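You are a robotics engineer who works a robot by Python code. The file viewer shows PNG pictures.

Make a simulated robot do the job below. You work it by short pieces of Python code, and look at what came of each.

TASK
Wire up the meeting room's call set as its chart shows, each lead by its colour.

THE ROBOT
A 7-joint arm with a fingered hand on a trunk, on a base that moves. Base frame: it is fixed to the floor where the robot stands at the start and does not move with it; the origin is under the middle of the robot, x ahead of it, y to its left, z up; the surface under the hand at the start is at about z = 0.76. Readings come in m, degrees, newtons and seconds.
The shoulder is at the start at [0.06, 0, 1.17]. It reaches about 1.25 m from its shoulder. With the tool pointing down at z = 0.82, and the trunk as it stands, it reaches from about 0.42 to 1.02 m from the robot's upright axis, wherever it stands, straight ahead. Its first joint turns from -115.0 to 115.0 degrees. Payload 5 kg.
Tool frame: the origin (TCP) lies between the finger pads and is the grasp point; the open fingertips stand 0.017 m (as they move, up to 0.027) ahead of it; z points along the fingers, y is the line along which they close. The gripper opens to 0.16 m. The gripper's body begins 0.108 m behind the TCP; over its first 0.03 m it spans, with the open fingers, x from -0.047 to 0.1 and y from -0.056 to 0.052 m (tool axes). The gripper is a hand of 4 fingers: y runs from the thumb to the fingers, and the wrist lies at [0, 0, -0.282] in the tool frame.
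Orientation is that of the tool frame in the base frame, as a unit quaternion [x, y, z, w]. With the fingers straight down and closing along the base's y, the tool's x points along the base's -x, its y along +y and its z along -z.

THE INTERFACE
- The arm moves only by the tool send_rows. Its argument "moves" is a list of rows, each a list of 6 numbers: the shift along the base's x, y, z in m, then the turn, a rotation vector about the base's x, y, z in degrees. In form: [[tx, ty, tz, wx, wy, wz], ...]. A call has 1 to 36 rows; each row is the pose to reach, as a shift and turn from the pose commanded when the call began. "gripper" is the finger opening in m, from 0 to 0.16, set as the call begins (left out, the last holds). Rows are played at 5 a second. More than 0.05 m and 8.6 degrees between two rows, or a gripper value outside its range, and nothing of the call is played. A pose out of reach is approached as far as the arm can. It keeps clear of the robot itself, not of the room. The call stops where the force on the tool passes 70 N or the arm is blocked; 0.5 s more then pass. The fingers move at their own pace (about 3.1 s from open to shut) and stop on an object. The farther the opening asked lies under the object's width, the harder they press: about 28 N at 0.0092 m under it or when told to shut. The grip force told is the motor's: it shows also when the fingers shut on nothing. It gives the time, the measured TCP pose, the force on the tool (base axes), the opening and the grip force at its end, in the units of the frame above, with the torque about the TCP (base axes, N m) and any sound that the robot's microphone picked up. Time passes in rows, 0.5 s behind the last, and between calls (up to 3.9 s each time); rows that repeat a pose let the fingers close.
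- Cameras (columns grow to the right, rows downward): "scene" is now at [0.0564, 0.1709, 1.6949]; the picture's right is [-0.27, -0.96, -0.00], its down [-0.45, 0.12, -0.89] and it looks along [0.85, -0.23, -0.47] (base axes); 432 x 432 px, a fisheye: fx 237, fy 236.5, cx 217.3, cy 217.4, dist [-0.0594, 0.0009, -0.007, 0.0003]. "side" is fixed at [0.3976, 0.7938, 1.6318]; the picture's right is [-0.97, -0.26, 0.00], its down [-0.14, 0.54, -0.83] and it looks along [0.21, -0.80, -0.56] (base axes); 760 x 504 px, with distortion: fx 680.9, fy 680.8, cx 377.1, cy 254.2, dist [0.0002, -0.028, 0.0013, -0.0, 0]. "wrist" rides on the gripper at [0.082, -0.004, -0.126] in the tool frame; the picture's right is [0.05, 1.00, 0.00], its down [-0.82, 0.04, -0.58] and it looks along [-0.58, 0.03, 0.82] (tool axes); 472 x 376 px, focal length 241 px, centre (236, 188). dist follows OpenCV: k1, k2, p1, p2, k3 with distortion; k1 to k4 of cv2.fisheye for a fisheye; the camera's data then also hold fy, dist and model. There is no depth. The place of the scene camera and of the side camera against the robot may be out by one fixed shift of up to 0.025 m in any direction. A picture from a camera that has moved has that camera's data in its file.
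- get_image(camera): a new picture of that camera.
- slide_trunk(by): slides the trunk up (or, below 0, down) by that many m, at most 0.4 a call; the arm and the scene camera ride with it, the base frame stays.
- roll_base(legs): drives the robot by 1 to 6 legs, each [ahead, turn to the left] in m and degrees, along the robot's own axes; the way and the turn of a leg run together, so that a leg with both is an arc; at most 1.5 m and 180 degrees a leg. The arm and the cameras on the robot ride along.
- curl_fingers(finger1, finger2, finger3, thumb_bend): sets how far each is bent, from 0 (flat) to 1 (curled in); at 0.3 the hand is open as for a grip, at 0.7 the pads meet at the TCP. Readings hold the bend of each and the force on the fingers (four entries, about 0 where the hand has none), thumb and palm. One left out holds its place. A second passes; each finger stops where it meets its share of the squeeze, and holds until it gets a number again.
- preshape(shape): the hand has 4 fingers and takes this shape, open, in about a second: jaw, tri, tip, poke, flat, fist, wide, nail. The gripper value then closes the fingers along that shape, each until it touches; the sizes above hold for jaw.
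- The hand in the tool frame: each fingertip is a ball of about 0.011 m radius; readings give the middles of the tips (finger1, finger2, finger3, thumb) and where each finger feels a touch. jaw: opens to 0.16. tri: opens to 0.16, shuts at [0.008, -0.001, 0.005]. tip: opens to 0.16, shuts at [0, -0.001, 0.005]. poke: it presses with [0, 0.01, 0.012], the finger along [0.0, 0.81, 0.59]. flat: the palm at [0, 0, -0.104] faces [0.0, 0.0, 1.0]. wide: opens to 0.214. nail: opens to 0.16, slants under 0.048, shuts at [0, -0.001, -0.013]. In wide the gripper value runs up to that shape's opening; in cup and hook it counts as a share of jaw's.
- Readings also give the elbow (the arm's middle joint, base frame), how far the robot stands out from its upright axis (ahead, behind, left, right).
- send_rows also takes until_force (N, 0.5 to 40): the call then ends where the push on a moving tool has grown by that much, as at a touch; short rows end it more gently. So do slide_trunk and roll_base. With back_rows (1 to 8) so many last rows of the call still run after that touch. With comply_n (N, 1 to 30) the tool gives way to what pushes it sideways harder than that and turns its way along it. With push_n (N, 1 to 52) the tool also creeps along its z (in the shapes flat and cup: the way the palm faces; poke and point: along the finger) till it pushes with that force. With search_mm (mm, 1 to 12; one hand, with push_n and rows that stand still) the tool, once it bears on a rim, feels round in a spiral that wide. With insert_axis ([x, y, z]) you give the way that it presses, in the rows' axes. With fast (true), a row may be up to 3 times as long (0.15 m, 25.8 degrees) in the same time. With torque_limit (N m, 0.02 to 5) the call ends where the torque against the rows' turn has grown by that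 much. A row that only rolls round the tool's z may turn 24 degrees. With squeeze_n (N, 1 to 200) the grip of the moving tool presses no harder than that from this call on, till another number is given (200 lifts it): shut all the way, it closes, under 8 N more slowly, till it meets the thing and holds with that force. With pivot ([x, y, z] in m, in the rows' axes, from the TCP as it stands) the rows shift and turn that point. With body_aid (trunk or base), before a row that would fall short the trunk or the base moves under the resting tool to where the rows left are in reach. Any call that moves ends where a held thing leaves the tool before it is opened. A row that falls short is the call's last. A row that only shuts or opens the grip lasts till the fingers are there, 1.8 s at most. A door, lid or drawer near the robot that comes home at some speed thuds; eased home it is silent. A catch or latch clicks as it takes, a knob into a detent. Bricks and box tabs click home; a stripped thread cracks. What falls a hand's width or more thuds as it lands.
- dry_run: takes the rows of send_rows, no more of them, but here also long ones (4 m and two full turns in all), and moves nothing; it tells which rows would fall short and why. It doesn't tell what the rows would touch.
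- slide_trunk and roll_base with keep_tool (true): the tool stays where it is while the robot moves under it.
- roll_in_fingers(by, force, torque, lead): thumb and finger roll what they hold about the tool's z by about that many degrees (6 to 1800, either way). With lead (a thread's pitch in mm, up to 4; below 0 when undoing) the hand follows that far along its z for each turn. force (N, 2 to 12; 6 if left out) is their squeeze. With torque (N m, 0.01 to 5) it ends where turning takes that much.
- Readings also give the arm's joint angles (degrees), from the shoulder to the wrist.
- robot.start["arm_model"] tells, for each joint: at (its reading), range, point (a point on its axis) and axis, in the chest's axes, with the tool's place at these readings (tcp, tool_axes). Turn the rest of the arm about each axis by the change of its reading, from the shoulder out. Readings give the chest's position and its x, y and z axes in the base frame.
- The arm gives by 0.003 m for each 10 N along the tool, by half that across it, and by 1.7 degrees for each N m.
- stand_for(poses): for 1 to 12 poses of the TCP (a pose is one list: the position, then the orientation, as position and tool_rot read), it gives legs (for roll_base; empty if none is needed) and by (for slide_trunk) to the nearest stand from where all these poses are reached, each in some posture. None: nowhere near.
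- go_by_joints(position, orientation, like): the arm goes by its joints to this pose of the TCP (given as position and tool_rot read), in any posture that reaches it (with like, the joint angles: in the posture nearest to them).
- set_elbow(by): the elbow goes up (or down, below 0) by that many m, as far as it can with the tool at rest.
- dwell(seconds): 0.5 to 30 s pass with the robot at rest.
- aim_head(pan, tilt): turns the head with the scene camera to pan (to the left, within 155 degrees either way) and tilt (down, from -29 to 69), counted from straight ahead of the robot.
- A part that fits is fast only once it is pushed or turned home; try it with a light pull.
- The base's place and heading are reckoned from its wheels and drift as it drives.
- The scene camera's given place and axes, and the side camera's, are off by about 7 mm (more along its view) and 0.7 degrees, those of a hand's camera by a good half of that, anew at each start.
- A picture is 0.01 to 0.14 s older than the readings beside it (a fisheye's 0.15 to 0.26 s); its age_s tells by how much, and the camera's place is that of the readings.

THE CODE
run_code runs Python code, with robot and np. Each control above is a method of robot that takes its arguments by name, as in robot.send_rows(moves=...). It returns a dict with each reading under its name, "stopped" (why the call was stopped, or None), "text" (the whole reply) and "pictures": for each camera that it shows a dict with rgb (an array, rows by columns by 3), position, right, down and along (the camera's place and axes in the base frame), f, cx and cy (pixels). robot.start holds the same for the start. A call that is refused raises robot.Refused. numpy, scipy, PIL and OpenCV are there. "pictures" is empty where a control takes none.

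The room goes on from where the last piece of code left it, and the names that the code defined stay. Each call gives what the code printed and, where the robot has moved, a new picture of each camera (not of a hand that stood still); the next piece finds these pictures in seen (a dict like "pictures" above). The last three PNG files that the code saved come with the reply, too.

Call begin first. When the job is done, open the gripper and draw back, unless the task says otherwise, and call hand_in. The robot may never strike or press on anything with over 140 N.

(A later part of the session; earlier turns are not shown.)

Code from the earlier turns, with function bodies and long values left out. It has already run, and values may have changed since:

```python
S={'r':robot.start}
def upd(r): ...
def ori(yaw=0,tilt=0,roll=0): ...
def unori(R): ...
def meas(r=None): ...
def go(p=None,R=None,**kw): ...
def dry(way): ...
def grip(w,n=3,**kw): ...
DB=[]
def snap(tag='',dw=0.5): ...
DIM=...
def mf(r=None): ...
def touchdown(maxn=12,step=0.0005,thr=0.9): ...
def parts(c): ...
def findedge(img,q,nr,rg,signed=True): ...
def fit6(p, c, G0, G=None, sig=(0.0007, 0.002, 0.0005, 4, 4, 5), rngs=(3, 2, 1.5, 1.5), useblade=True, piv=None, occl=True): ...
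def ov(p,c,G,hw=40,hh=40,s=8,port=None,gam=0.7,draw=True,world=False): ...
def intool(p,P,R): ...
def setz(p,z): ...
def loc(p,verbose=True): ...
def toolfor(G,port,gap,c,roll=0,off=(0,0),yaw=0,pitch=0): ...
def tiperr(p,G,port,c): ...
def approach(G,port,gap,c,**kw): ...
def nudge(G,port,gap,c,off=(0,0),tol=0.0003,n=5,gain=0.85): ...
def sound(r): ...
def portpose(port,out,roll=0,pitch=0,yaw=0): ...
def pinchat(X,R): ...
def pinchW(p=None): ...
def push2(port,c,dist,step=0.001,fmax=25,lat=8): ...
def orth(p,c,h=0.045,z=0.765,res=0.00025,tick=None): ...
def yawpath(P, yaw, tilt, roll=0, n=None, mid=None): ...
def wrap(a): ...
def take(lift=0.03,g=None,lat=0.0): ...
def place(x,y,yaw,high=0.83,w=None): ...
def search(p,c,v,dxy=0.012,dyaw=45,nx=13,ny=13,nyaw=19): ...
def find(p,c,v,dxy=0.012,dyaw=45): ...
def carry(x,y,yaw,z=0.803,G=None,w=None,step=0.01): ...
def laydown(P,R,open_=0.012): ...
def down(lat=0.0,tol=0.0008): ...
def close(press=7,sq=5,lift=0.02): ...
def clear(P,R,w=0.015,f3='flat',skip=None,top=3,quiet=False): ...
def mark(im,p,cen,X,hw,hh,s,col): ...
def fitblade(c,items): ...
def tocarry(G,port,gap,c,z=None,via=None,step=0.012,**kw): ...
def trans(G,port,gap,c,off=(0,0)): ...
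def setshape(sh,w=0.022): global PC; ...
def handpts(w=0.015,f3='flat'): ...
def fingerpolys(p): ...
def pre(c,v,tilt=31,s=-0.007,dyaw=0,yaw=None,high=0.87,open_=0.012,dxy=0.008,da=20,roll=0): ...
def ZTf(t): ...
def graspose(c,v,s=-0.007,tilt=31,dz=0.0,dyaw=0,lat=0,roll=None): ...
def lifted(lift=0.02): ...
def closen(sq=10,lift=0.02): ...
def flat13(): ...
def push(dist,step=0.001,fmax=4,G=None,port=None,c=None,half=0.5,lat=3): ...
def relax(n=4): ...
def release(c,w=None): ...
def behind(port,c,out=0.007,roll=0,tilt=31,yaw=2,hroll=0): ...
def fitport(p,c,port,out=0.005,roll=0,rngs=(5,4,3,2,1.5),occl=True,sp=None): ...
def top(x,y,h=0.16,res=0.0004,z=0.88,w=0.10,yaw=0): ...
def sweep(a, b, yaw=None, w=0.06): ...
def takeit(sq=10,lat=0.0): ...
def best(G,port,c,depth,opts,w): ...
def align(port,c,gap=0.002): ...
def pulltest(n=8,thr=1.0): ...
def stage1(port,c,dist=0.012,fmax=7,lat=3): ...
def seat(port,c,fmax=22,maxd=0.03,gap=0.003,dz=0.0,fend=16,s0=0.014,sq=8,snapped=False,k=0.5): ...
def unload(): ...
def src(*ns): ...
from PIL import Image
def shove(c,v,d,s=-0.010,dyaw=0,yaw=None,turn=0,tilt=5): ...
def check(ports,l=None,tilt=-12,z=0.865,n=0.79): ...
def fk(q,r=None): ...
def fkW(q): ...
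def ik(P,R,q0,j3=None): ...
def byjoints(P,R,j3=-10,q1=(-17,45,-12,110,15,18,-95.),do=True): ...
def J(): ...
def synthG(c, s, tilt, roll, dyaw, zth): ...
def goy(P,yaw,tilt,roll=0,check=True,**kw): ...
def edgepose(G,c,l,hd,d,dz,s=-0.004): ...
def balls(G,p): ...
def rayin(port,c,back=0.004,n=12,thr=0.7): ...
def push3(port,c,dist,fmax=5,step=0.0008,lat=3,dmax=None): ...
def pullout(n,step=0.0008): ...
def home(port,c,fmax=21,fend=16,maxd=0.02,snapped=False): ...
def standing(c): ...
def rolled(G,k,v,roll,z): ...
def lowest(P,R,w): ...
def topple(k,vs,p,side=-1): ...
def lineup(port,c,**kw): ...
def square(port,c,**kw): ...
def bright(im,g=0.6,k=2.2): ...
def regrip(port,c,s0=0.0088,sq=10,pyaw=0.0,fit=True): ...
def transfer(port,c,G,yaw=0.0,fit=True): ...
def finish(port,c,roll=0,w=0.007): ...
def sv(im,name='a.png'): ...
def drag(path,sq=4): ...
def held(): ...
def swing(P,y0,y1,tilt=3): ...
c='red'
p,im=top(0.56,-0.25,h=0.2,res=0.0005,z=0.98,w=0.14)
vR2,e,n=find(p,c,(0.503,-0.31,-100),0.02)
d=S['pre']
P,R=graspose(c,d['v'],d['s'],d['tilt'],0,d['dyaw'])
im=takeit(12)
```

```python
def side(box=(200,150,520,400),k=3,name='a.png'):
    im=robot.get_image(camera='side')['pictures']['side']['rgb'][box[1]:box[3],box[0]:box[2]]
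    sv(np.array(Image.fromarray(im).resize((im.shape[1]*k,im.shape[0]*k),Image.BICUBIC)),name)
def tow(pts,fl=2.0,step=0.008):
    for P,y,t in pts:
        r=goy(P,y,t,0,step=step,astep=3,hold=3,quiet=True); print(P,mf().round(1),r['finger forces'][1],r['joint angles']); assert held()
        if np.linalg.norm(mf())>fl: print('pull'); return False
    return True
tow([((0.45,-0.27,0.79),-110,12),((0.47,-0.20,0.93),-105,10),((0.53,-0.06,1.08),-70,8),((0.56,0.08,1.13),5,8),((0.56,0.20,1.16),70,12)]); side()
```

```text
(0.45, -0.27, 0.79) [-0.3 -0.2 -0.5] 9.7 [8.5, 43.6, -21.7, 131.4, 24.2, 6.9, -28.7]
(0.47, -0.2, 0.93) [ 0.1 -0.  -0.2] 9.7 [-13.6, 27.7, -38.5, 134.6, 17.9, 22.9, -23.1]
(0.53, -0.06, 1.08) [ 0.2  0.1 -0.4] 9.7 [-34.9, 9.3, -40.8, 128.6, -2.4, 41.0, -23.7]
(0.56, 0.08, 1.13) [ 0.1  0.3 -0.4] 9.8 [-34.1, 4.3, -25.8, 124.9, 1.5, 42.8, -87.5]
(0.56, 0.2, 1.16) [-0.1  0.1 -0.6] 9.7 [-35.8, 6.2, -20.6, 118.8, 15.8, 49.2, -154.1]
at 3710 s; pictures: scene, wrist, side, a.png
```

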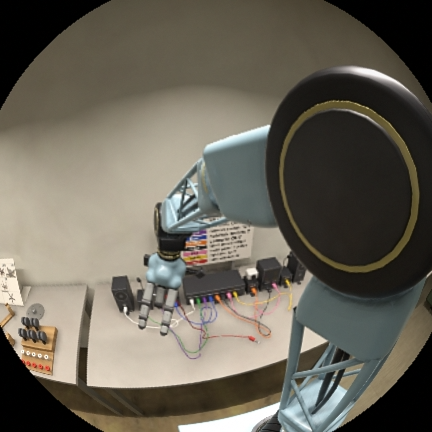

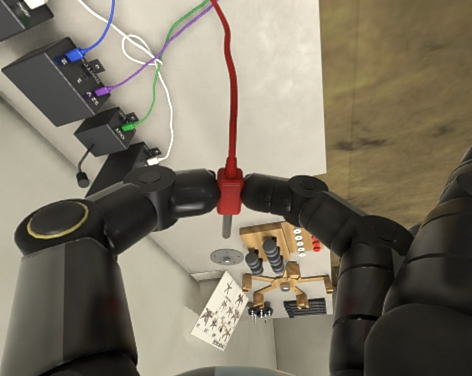

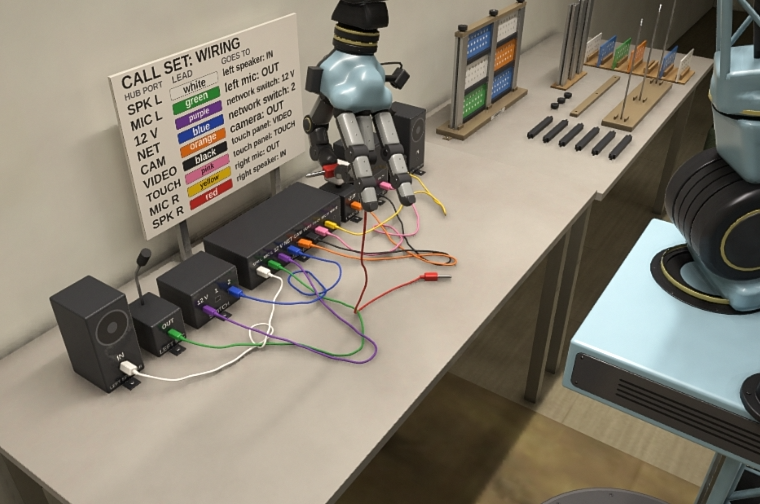

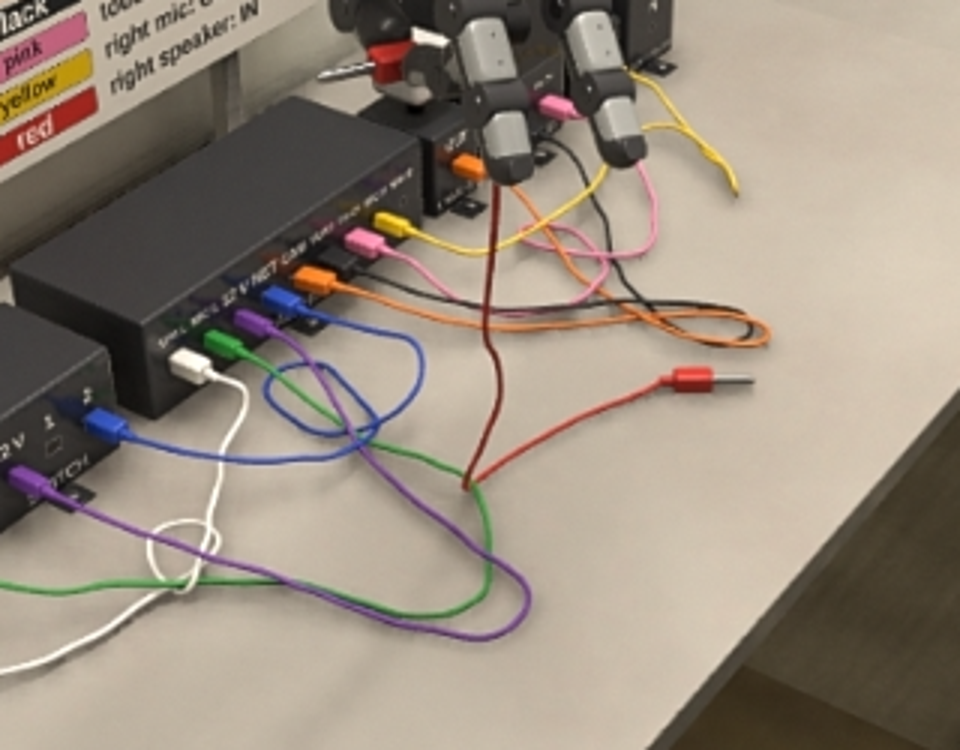

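```python
tow([((0.56,0.28,1.20),70,20),((0.56,0.36,1.24),70,28),((0.56,0.42,1.27),70,32)],fl=1.8,step=0.006); side()
```

```text
(0.56, 0.28, 1.2) [-0.1 -0.  -0.4] 9.6 [-37.4, 4.7, -16.6, 116.4, 22.8, 47.6, -152.9]
(0.56, 0.36, 1.24) [-0.2  0.2  0.1] 9.7 [-39.3, 4.3, -12.8, 113.5, 28.9, 44.5, -150.9]
(0.56, 0.42, 1.27) [ 0.2 -0.  -0.2] 9.9 [-41.1, 5.3, -10.1, 109.6, 30.5, 43.0, -147.0]
at 3722 s; pictures: scene, wrist, side, a.png
```

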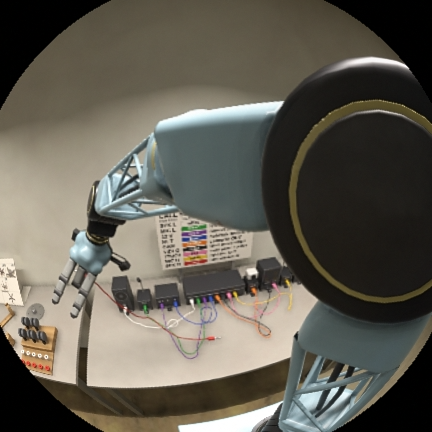

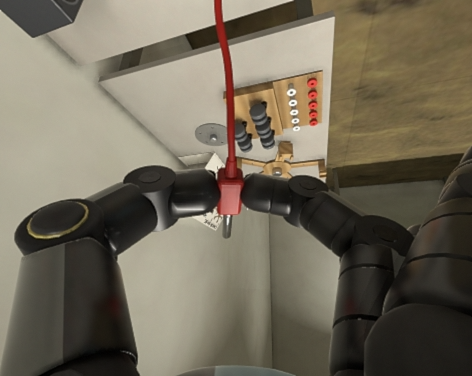

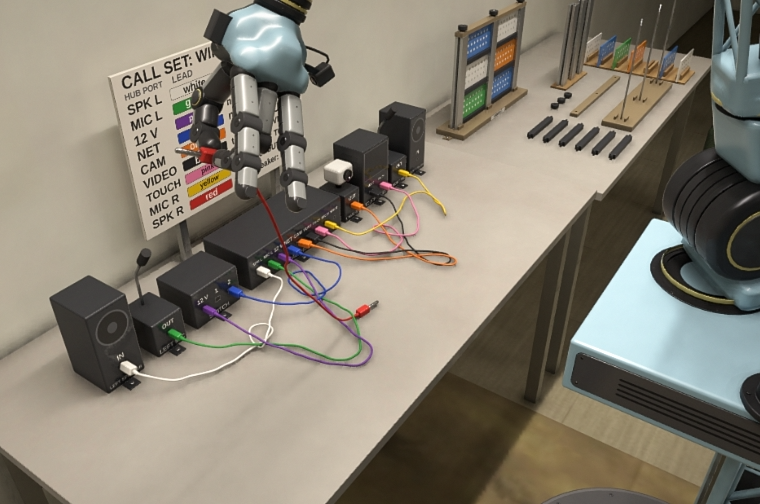

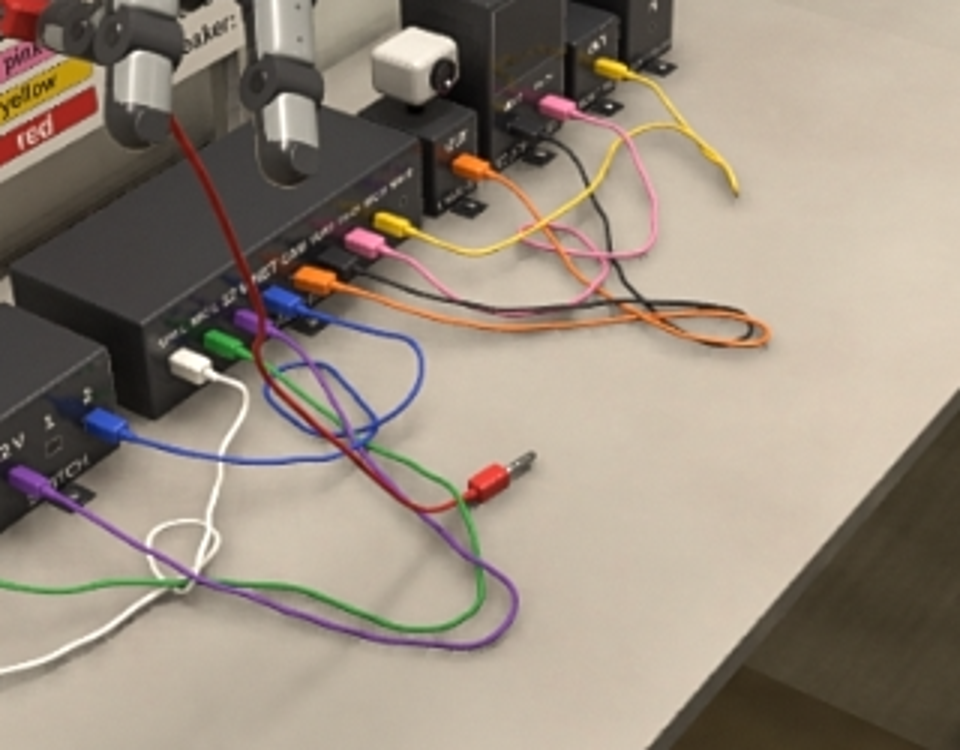

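```python
tow([((0.56,0.43,1.33),70,38),((0.56,0.42,1.39),70,44),((0.56,0.37,1.45),70,50)],fl=1.8,step=0.006); side()
```

```text
(0.56, 0.43, 1.33) [ 0.2 -0.2 -0.4] 9.7 [-40.1, 2.4, -9.4, 107.3, 34.3, 44.5, -148.4]
(0.56, 0.42, 1.39) [ 0.1 -0.4 -0.4] 9.8 [-38.5, -1.2, -10.0, 106.1, 39.3, 46.3, -151.8]
(0.56, 0.37, 1.45) [-0.   0.  -0.3] 9.7 [-35.8, -5.9, -13.3, 106.0, 44.7, 51.0, -157.6]
at 3732 s; pictures: scene, wrist, side, a.png
```

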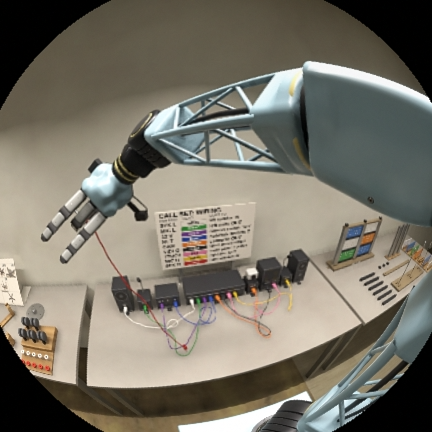

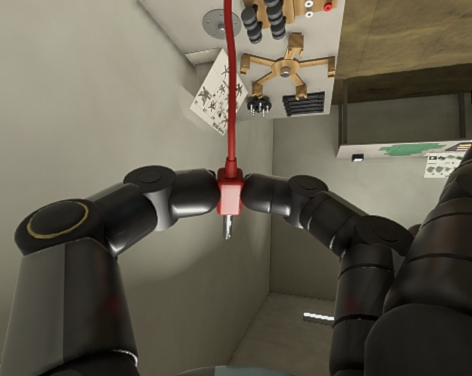

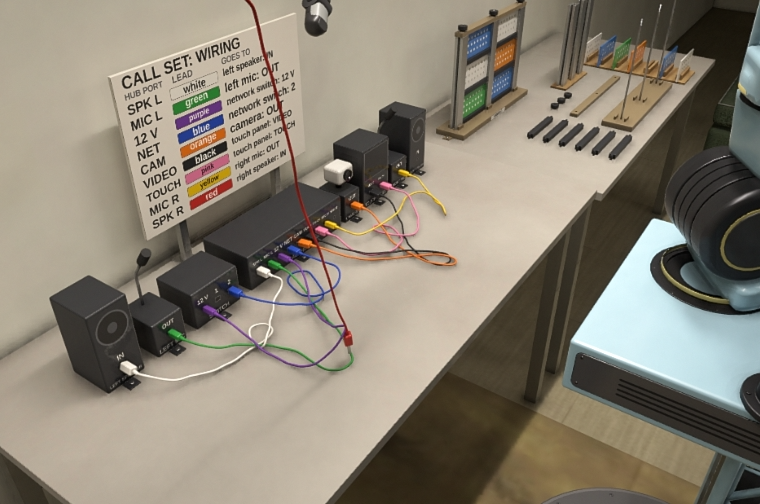

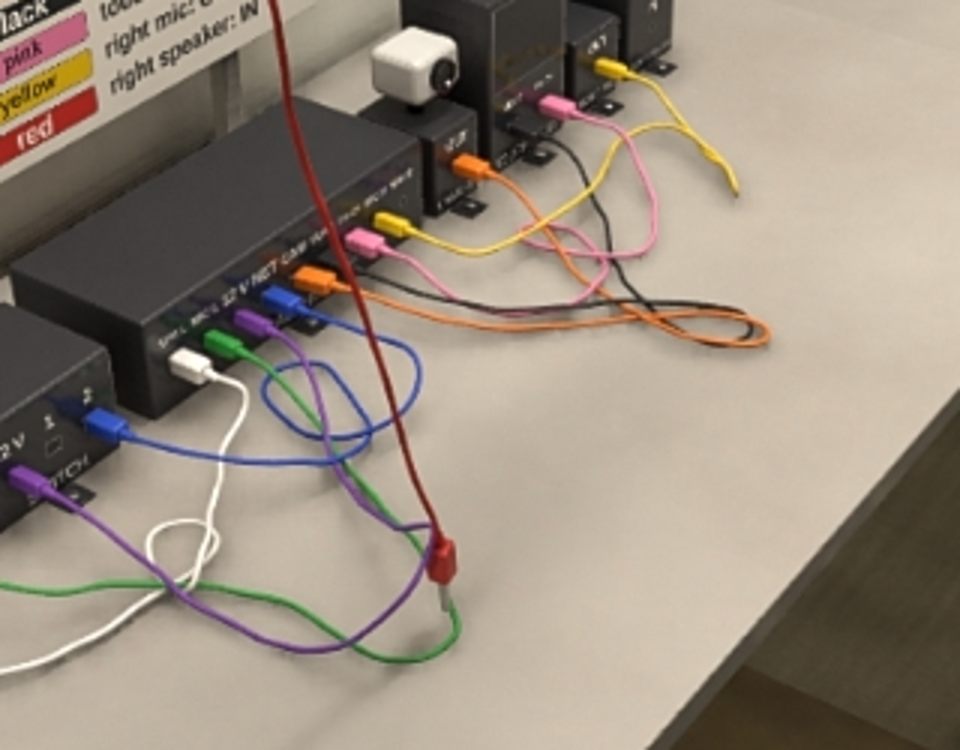

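```python
tow([((0.56,0.28,1.50),60,52),((0.55,0.17,1.54),45,55),((0.54,0.08,1.57),30,58)],fl=1.8,step=0.005); side()
```

```text
(0.56, 0.28, 1.5) [ 0.3 -0.1  0. ] 9.7 [-35.3, -13.5, -18.0, 107.1, 38.4, 50.7, -149.2]
would fall short: row 1 (row 1: the arm would meet the robot's body; short by 0.076 m and 10.0 degrees; another posture of the arm reaches the last pose; with body_aid the robot looks for a place from which the rows are in reach)
fingertips at the last pose, as now bent (base frame): [[0.587, 0.039, 1.525], [0.653, -0.055, 1.547], [0.62, 0.052, 1.573], [0.666, -0.085, 1.549]]
Traceback (most recent call last):
  File "code259", line 1, in <module>
    tow([((0.56,0.28,1.50),60,52),((0.55,0.17,1.54),45,55),((0.54,0.08,1.57),30,58)],fl=1.8,step=0.005); side()
    ~~~^^^^^^^^^^^^^^^^^^^^^^^^^^^^^^^^^^^^^^^^^^^^^^^^^^^^^^^^^^^^^^^^^^^^^^^^^^^^^^^^^^^^^^^^^^^^^^^^
  File "code256", line 6, in tow
    r=goy(P,y,t,0,step=step,astep=3,hold=3,quiet=True); print(P,mf().round(1),r['finger forces'][1],r['joint angles']); assert held()
  File "code126", line 9, in goy
    if not t.startswith('every row'): print(t); raise Exception('not in reach')
                                                ^^^^^^^^^^^^^^^^^^^^^^^^^^^^^^^
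Exception: not in reach
at 3740 s; pictures: scene, wrist, side
```

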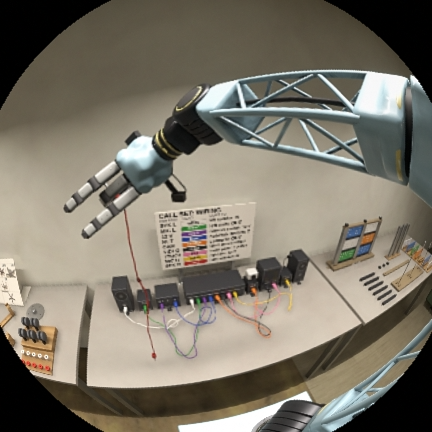

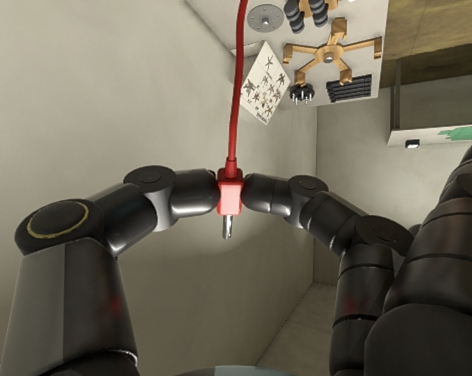

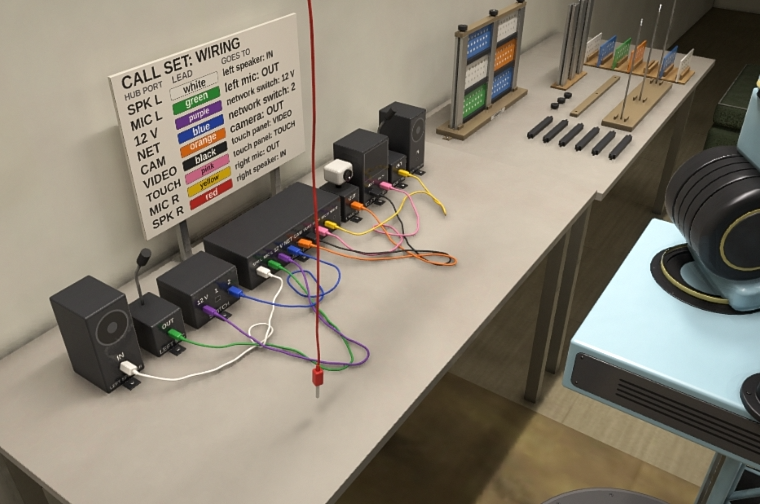

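```python
print(meas()[0],unori(meas()[1]),S['yaw']); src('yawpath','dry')
def tryp(pts):
    w=[(np.array(P),ori(y,t,0)) for P,y,t in pts]; print(pts,dry(w).split('\n')[0][:170])
tryp([((0.58,0.27,1.53),60,35),((0.60,0.12,1.53),40,25),((0.58,-0.03,1.53),20,25)])
tryp([((0.58,0.27,1.53),40,30),((0.60,0.12,1.53),0,20),((0.56,-0.03,1.53),-30,20)])
tryp([((0.62,0.27,1.53),60,45),((0.64,0.12,1.53),50,40),((0.62,-0.03,1.53),40,40)])
tryp([((0.58,0.27,1.53),60,25),((0.58,0.12,1.53),50,15),((0.55,-0.03,1.53),40,15)])
```

```text
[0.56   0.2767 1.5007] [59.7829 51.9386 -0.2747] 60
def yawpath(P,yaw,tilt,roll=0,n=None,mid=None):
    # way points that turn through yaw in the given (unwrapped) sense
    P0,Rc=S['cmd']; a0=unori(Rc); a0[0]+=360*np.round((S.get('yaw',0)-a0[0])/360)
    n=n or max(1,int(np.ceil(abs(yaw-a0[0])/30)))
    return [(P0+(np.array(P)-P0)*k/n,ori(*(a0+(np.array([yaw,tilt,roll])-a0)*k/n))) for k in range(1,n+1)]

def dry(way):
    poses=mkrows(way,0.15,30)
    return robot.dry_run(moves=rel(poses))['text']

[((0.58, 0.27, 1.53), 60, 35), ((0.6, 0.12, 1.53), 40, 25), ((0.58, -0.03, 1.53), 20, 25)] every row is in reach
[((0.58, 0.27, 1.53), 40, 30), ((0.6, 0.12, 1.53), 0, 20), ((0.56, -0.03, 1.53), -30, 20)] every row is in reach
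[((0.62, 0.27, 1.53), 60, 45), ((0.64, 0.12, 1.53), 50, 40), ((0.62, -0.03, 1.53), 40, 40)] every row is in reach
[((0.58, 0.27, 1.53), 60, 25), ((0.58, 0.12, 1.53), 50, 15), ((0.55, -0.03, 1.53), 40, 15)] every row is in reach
at 3744 s; pictures: scene, wrist, side
```

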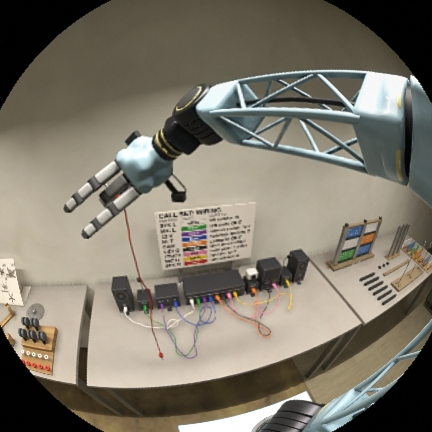

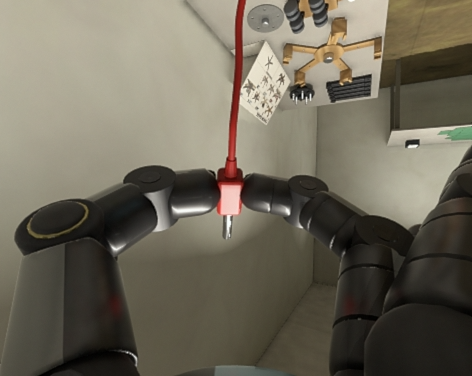

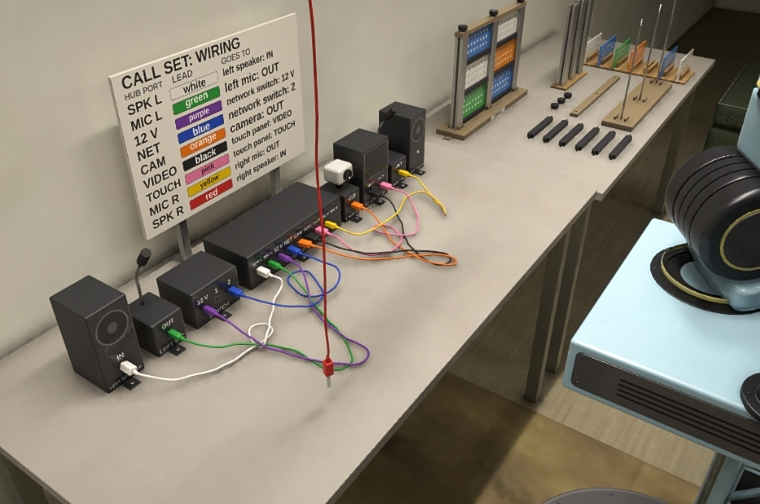

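```python
tow([((0.58,0.27,1.53),40,30),((0.59,0.12,1.53),0,22),((0.565,0.0,1.53),-30,22)],fl=1.8,step=0.005)
upd(robot.dwell(seconds=8)); side()
```

```text
(0.58, 0.27, 1.53) [ 0.1 -0.2 -0.2] 9.5 [-29.0, -5.6, -5.2, 88.2, 7.9, 68.3, -107.5]
(0.59, 0.12, 1.53) [-0.  -0.2 -0.2] 9.7 [-21.5, -6.0, -5.1, 86.3, -7.2, 78.3, -73.5]
(0.565, 0.0, 1.53) [-0.   0.  -0.5] 9.7 [-15.1, -8.5, -6.6, 88.7, -14.9, 82.4, -51.8]
at 3767 s; pictures: scene, wrist, side, a.png
```

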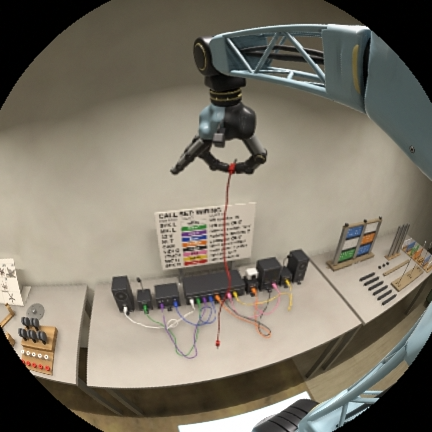

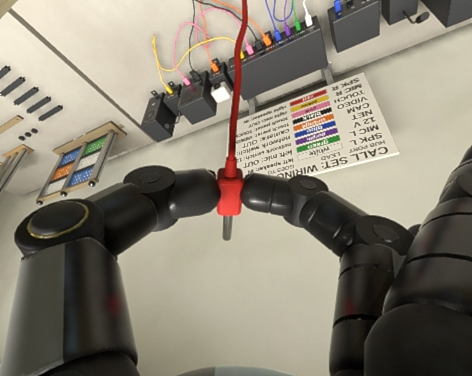

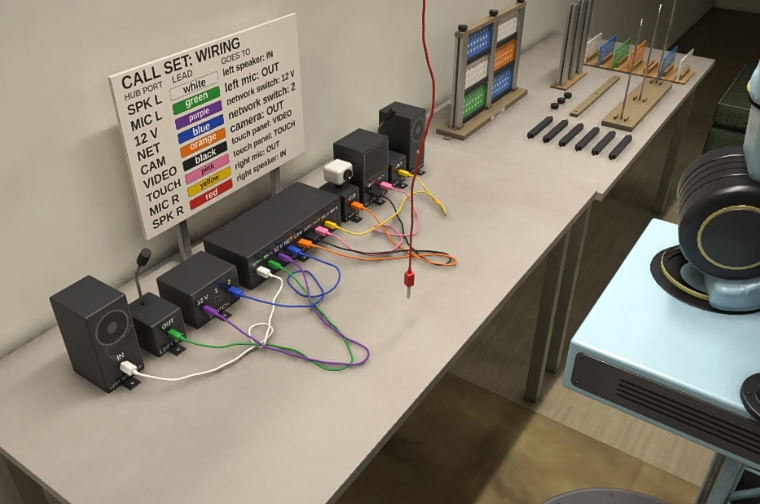

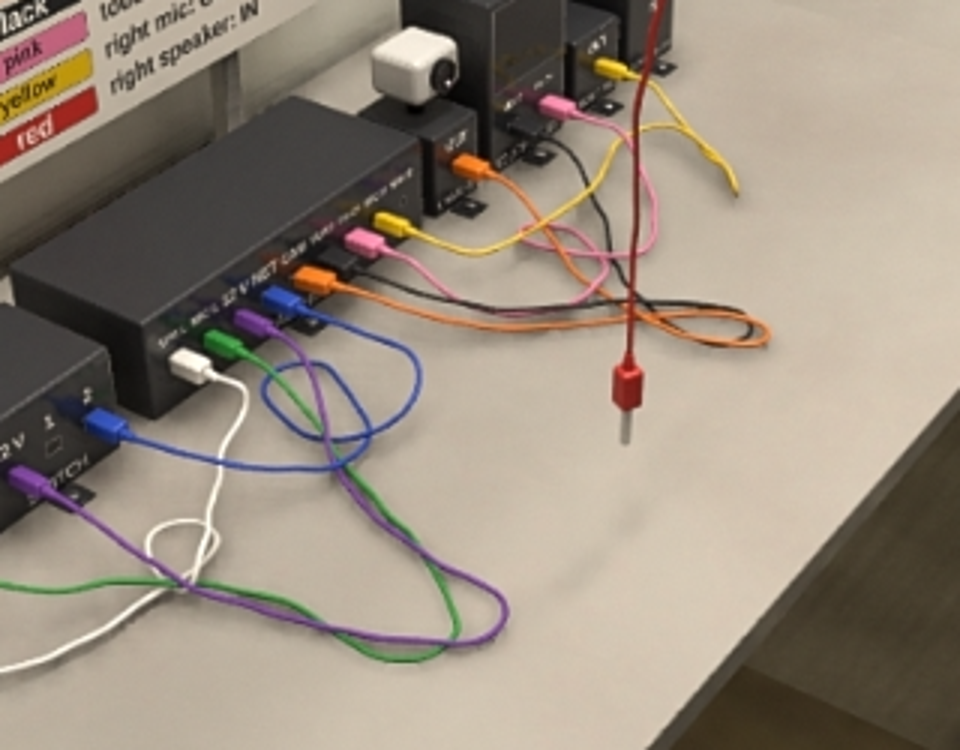

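```python
tow([((0.575,-0.02,1.475),-35,22),((0.575,-0.09,1.41),-45,22)],fl=1.8,step=0.004)
tow([((0.57,-0.24,1.29),-60,20),((0.56,-0.40,1.14),-70,16),((0.56,-0.52,0.96),-70,14)],fl=1.8,step=0.008); side((250,120,600,380))
```

```text
(0.575, -0.02, 1.475) [-0.1 -0.1 -0.4] 9.6 [-13.7, -8.4, -7.1, 95.5, -16.2, 76.3, -47.2]
(0.575, -0.09, 1.41) [ 0.   0.2 -0.4] 9.6 [-9.6, -7.8, -10.4, 102.9, -18.1, 69.4, -41.9]
(0.57, -0.24, 1.29) [-0.1 -0.1 -0.3] 9.6 [-0.8, -0.7, -19.6, 110.4, -16.3, 55.7, -41.7]
(0.56, -0.4, 1.14) [ 0.3 -0.1 -0.2] 9.5 [11.9, 16.7, -27.0, 109.8, -2.4, 41.3, -55.4]
(0.56, -0.52, 0.96) [ 0.1 -0.2 -0.3] 9.5 [30.5, 36.6, -17.9, 103.5, 8.9, 28.7, -71.1]
at 3795 s; pictures: scene, wrist, side, a.png
```

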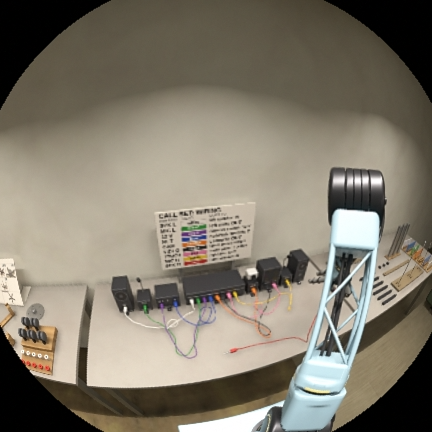

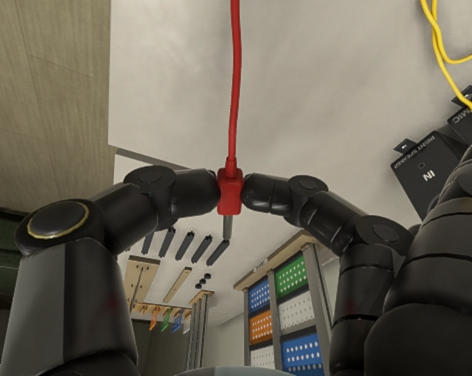

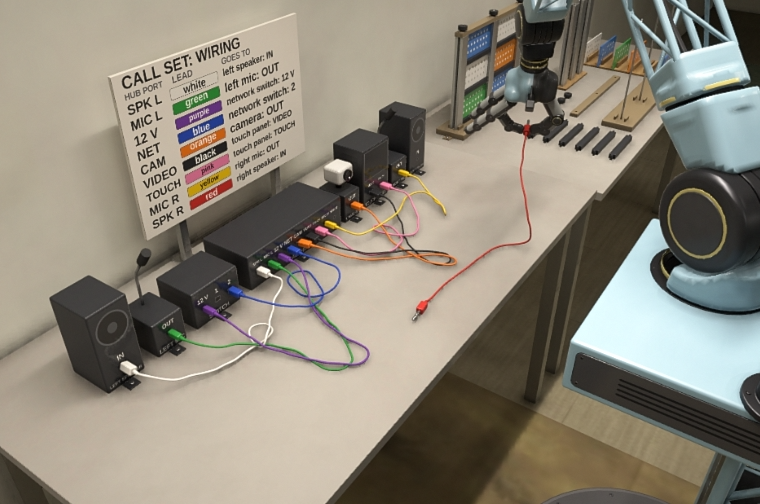

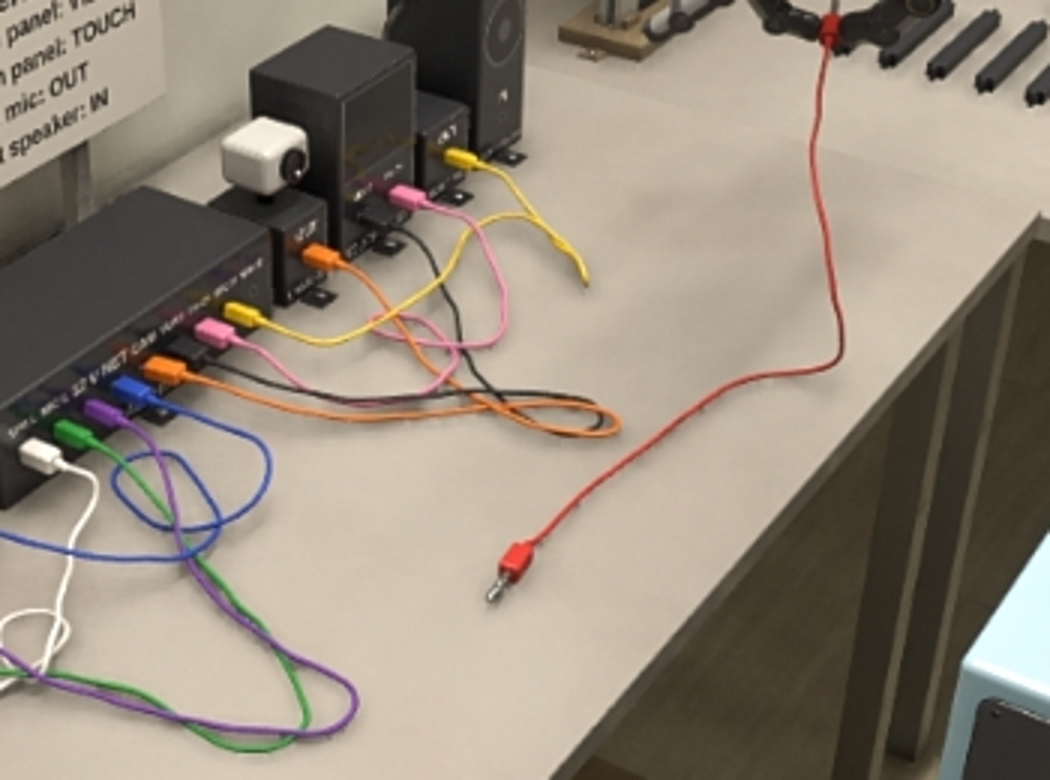

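```python
port='RS'
tow([((0.60,-0.57,0.88),-35,12),((0.66,-0.56,0.85),0,12)],step=0.008)
p=snap('hold'); G=fit6(p,c,S['hold']['G0'],S['hold']['G'],sig=(0.001,0.002,0.001,5,10,5),rngs=(4,3,2,1.5)); balls(G,p); sv(ov(p,c,G,45,35,7)); S['hold']['G']=G
best(G,port,c,0.017,[(0,0,0),(2,0,0),(3,0,10),(4,0,0),(2,0,18)],DIM[c][1]-0.004)
```

```text
(0.6, -0.57, 0.88) [ 0.7 -0.3 -0.1] 9.5 [47.9, 47.1, 0.5, 92.3, 4.3, 28.6, -105.9]
(0.66, -0.56, 0.85) [ 0.1  0.3 -0.1] 9.5 [55.2, 55.0, 14.3, 82.3, -4.8, 35.3, -133.8]
fit6 d(mm) [ 0.59 -0.78 -0.45] rot(r,p,y) [ 0.5 -9.   0.2] res 0.17 n 59 81
balls from rear centre (mm) [ 7.7 15.4  7.1] [  7.9 -17.7   7.1] hand vs plug ytr [0.5 3.2 2.9]
(0, 0, 0) clearance mm [('RS:palm', np.float64(-8.3)), ('RM:f3', np.float64(-7.6))]
(2, 0, 0) clearance mm [('RS:palm', np.float64(-9.7)), ('RM:f3', np.float64(-3.7))]
(3, 0, 10) clearance mm [('RS:palm', np.float64(-10.1)), ('RM:f3', np.float64(-1.0))]
(4, 0, 0) clearance mm [('RS:palm', np.float64(-11.0)), ('RM:f3', np.float64(-0.1))]
(2, 0, 18) clearance mm [('RS:palm', np.float64(-9.2)), ('RM:f3', np.float64(9.0))]
at 3803 s; pictures: scene, wrist, side, a.png
```

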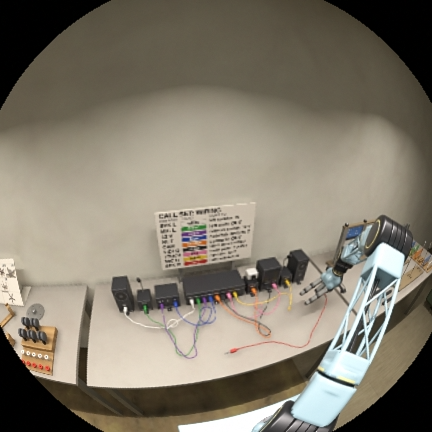

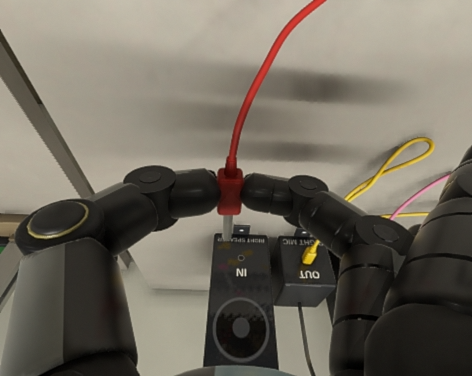

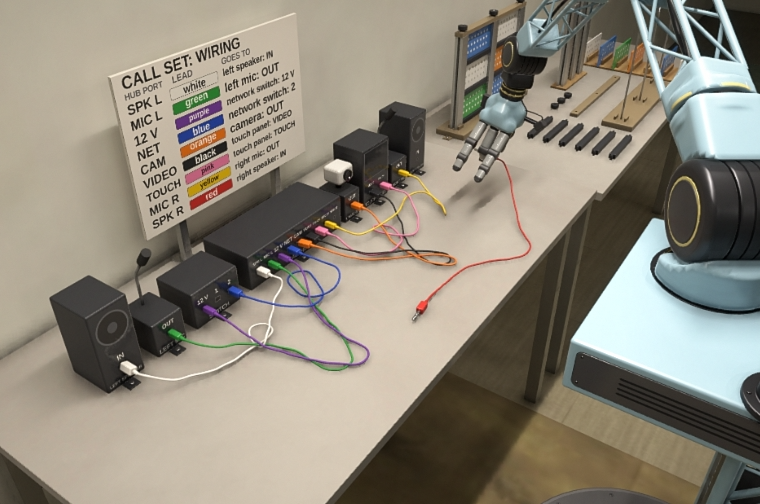

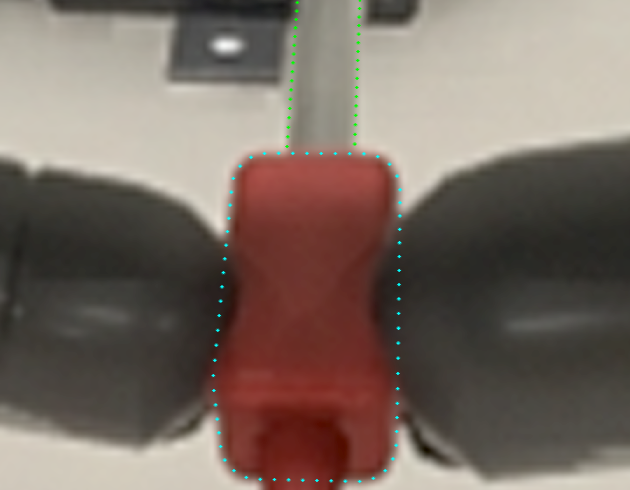

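```python
P,R=graspose(c,(0.70,-0.57,-15),-0.008,8,0.0,0,roll=3.0); clear(P,R,0.026)
goy(P+[0,0,0.02],-15,8,3.0,step=0.006,astep=3,hold=1,quiet=True); J()
go(P+[0,0,0.005],R,step=0.004,hold=3,quiet=True); touchdown(14,0.0007,1.5)
grip(DIM[c][1]+0.011,2); go(S['cmd'][0]+[0,0,0.033],step=0.008,hold=1,quiet=True)
p=snap('x'); v,e,n=find(p,c,(0.70,-0.57,-20),0.012,40); print(v,e,n)
im=pre(c,v,tilt=13.5,s=-0.004,open_=0.011,roll=4.0,dyaw=3,yaw=-15,high=0.80); sv(im,'a.png'); J()
d=S['pre']; P,R=graspose(c,d['v'],d['s'],d['tilt'],0,d['dyaw']); print([ (P+R.apply(t)).round(4) for t in d['p']['tips']])
```

```text
clearance mm [('relRM:f3', np.float64(70.8)), ('plugRM:f3', np.float64(82.3)), ('relTPT:f3', np.float64(101.5))]
joints [48.9, 62.8, 7.5, 73.6, -0.3, 38.2, -120.6]
touchdown 9 [ 0.6829 -0.5675  0.7599] [ 0.48 -0.81  2.7 ] [0.1, 9.8, 0.1, 0.1, 10.5, 0.0] [None, [0.0001, 0.0054, -0.0135], None, [0.0002, -0.0085, -0.0137]]
[  0.7001  -0.5733 -18.4585] 0.11344710707293652 81
pre [  0.7015  -0.5751 -18.6503] 0.13 80 w 0.0262
clearance mm [('relRM:f3', np.float64(71.6)), ('plugRM:f3', np.float64(83.5))]
joints [53.0, 60.8, 11.6, 78.3, 1.1, 32.0, -123.4]
[array([ 0.6839, -0.4394,  0.7774]), array([ 0.6859, -0.5447,  0.774 ]), array([ 0.7398, -0.4559,  0.7911]), array([ 0.6725, -0.5925,  0.773 ])]
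at 3824 s; pictures: scene, wrist, side, a.png
```

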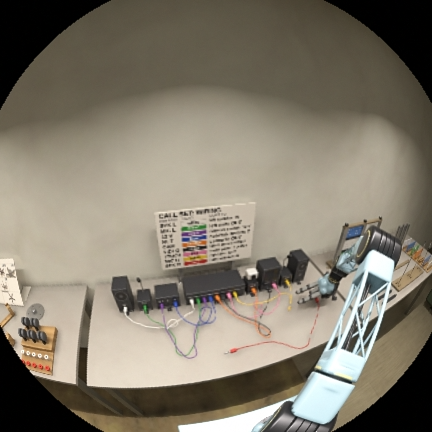

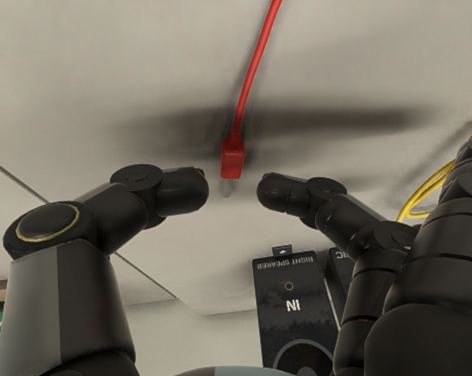

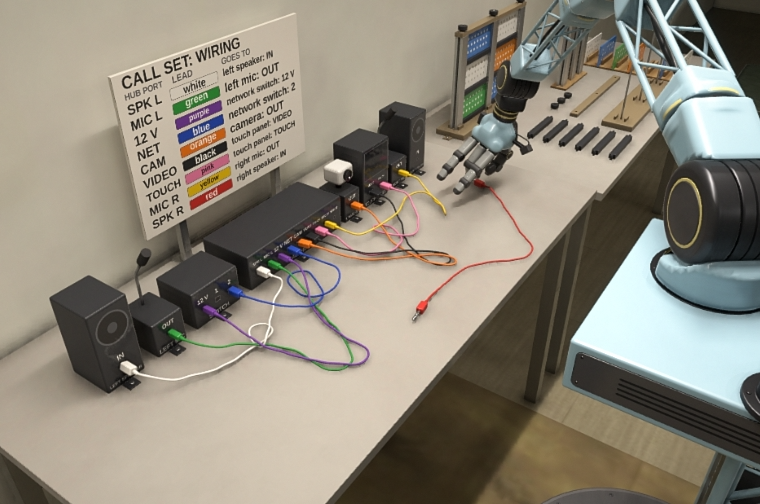

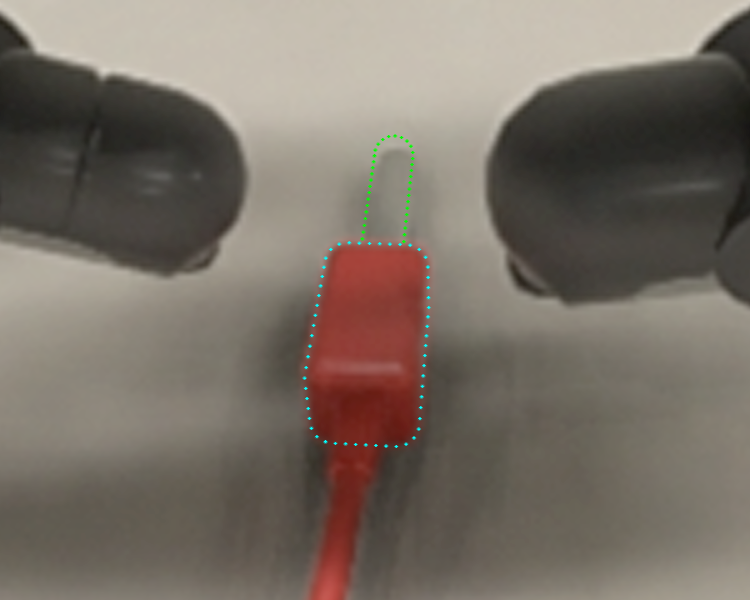

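```python
im=takeit(11); 
p=DB[-1]; G=fit6(p,c,S['hold']['G'],sig=(0.002,0.002,0.003,5,10,5),rngs=(4,3,2,1.5)); balls(G,p)
sv(im,'b.png'); sv(np.hstack([ov(p,c,G,45,35,7),ov(p,c,G,45,35,7,draw=0)])); J()
```

```text
touchdown 1 [ 0.6833 -0.5674  0.7615] [ 0.05 -0.43  0.93] [0.0, 0.0, 0.1, 0.1, 1.1, 0.1] [None, None, None, [0.008, -0.0273, -0.0021]]
down [  0.701   -0.5747 -18.4251] 0.22 80 s -4.7 lat 0.2 h 6.3
closed bend [0.15, 0.73, 0.27, 0.57] ff [3.8, 8.2, 0.1, 0.0, 8.2, 0.0] tips [-0.0001, 0.0138, -0.0119] [0.0003, -0.0186, -0.0149] touch [[0.032, 0.1089, 0.0058], [-0.0005, 0.0064, -0.0134], None, [-0.0011, -0.009, -0.0141]] F [-0.   1.4  3.1]
lift bend [0.25, 0.73, 0.27, 0.57] ff [0.0, 8.5, 0.0, 0.0, 8.4, 0.0] tips [-0.0001, 0.0138, -0.0119] [0.0003, -0.0186, -0.0149] touch [None, [-0.0002, 0.0054, -0.013], None, [-0.0014, -0.009, -0.0134]] F [ 0.4  0.7 -0.6]
fit6 d(mm) [ 1.15 -0.87  1.21] rot(r,p,y) [ 2.2  4.  -1. ] res 0.11 n 47 51
balls from rear centre (mm) [ 3.  14.9  4.3] [  4.3 -17.6   6.4] hand vs plug ytr [ 4.  17.5  1.4]
flat bend [0.1, 0.73, 0.06, 0.57] ff [0.1, 8.5, 0.0, 0.1, 8.5, 0.0] tips [-0.0001, 0.0138, -0.0119] [0.0003, -0.0186, -0.0149] touch [None, [0.0, 0.0057, -0.0132], None, [-0.0005, -0.0092, -0.0144]] F [-0.1  0.  -0. ]
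fit6 d(mm) [-0.38 -0.07  0.34] rot(r,p,y) [0.2 0.2 0. ] res 0.1 n 47 51
balls from rear centre (mm) [ 3.4 14.9  3.9] [  4.7 -17.5   6.1] hand vs plug ytr [ 3.9 17.7  1.2]
joints [52.9, 60.8, 11.7, 78.8, 0.7, 31.3, -122.5]
at 3842 s; pictures: scene, wrist, side, b.png, a.png
```

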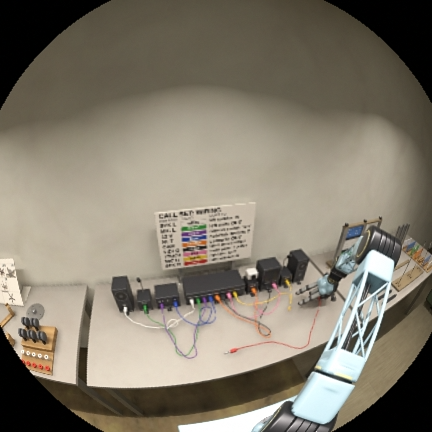

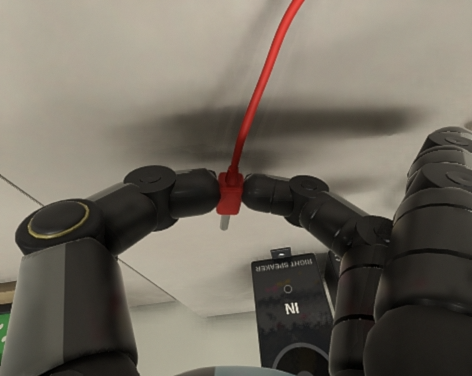

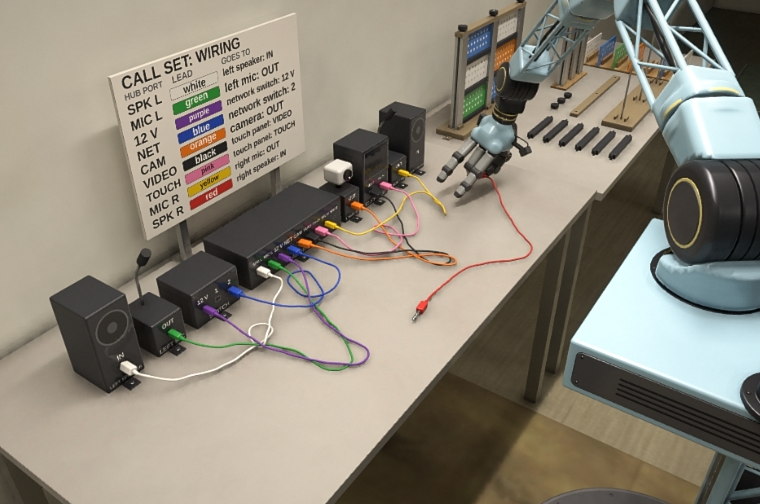

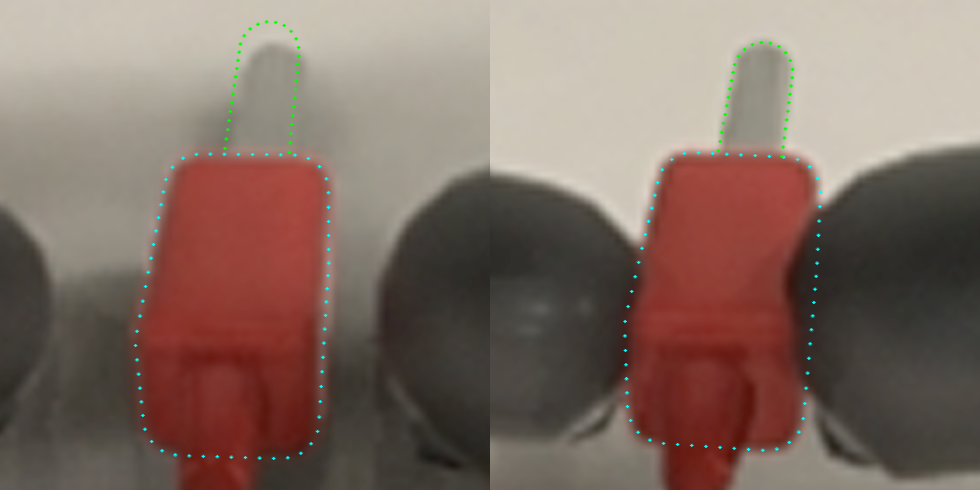

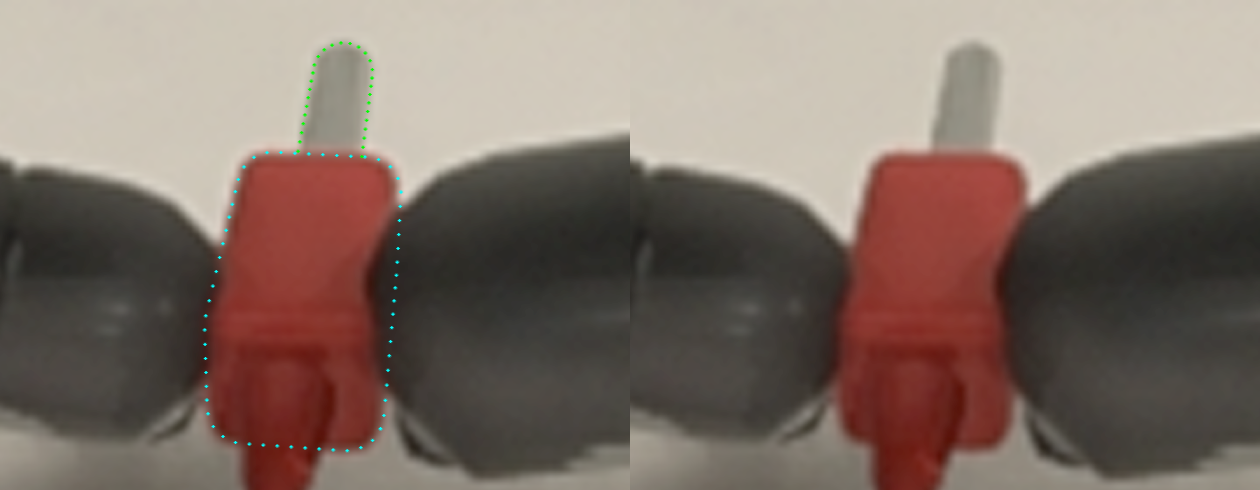

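```python
S['hold']['G']=G; S['hold']['G0']=G
best(G,port,c,0.018,[(0,0,0),(1,0,5),(2,0,5),(1,0,10)],DIM[c][1]-0.004)
im=lineup(port,c,yaw=1.0,roll=5); sv(im)
```

```text
(0, 0, 0) clearance mm [('RM:f3', np.float64(4.7)), ('TP:f3', np.float64(8.8))]
(1, 0, 5) clearance mm [('RM:f3', np.float64(6.6)), ('TP:f3', np.float64(12.1))]
(2, 0, 5) clearance mm [('RM:f3', np.float64(8.8)), ('TP:f3', np.float64(14.2))]
(1, 0, 10) clearance mm [('RM:f3', np.float64(7.1)), ('TP:f3', np.float64(14.1))]
carried bend [0.12, 0.73, 0.06, 0.57] ff [0.1, 8.5, 0.1, 0.1, 8.5, 0.0] tips [-0.0001, 0.0138, -0.0119] [0.0003, -0.0186, -0.0149] touch [None, [0.0003, 0.0062, -0.0125], None, [-0.0019, -0.0094, -0.0143]] F [0.6 0.1 0.4]
loc 6 shift [ 0.17  1.4  -0.41] res 0.06 ['L_RM', 'RS', 'L_RS', 'N6_-1', 'N7_-1', 'N7_1']
fit6 d(mm) [-0.  0. -0.] rot(r,p,y) [0. 0. 0.] res 0.38 n 48 51
tip-port mm [-70.19  -2.11   0.33] ypr [0.8 0.4 4.6]
joints [55.7, 66.3, 21.0, 69.3, -1.7, 39.0, -140.7]
balls from rear centre (mm) [ 3.4 14.9  3.9] [  4.7 -17.5   6.1] hand vs plug ytr [ 3.9 17.7  1.2]
clearance mm [('RM:f3', np.float64(19.6)), ('TP:f3', np.float64(23.3)), ('plugRM:f3', np.float64(25.5))]
tip-port mm [-14.95   0.34   0.01] ypr [0.7 0.4 4.6]
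loc: too few 1
tip-port mm [-4.83 -2.18  1.13] ypr [0.7 0.4 4.6]
loc: too few 1
tip-port mm [-2.23  1.31 -0.75] ypr [0.7 0.4 4.7]
loc: too few 1
tip-port mm [-2.28 -0.14  1.51] ypr [0.8 0.4 4.6]
loc: too few 1
tip-port mm [-2.02  0.17 -0.19] ypr [0.7 0.5 4.6]
at 3854 s; pictures: scene, wrist, side, a.png
```

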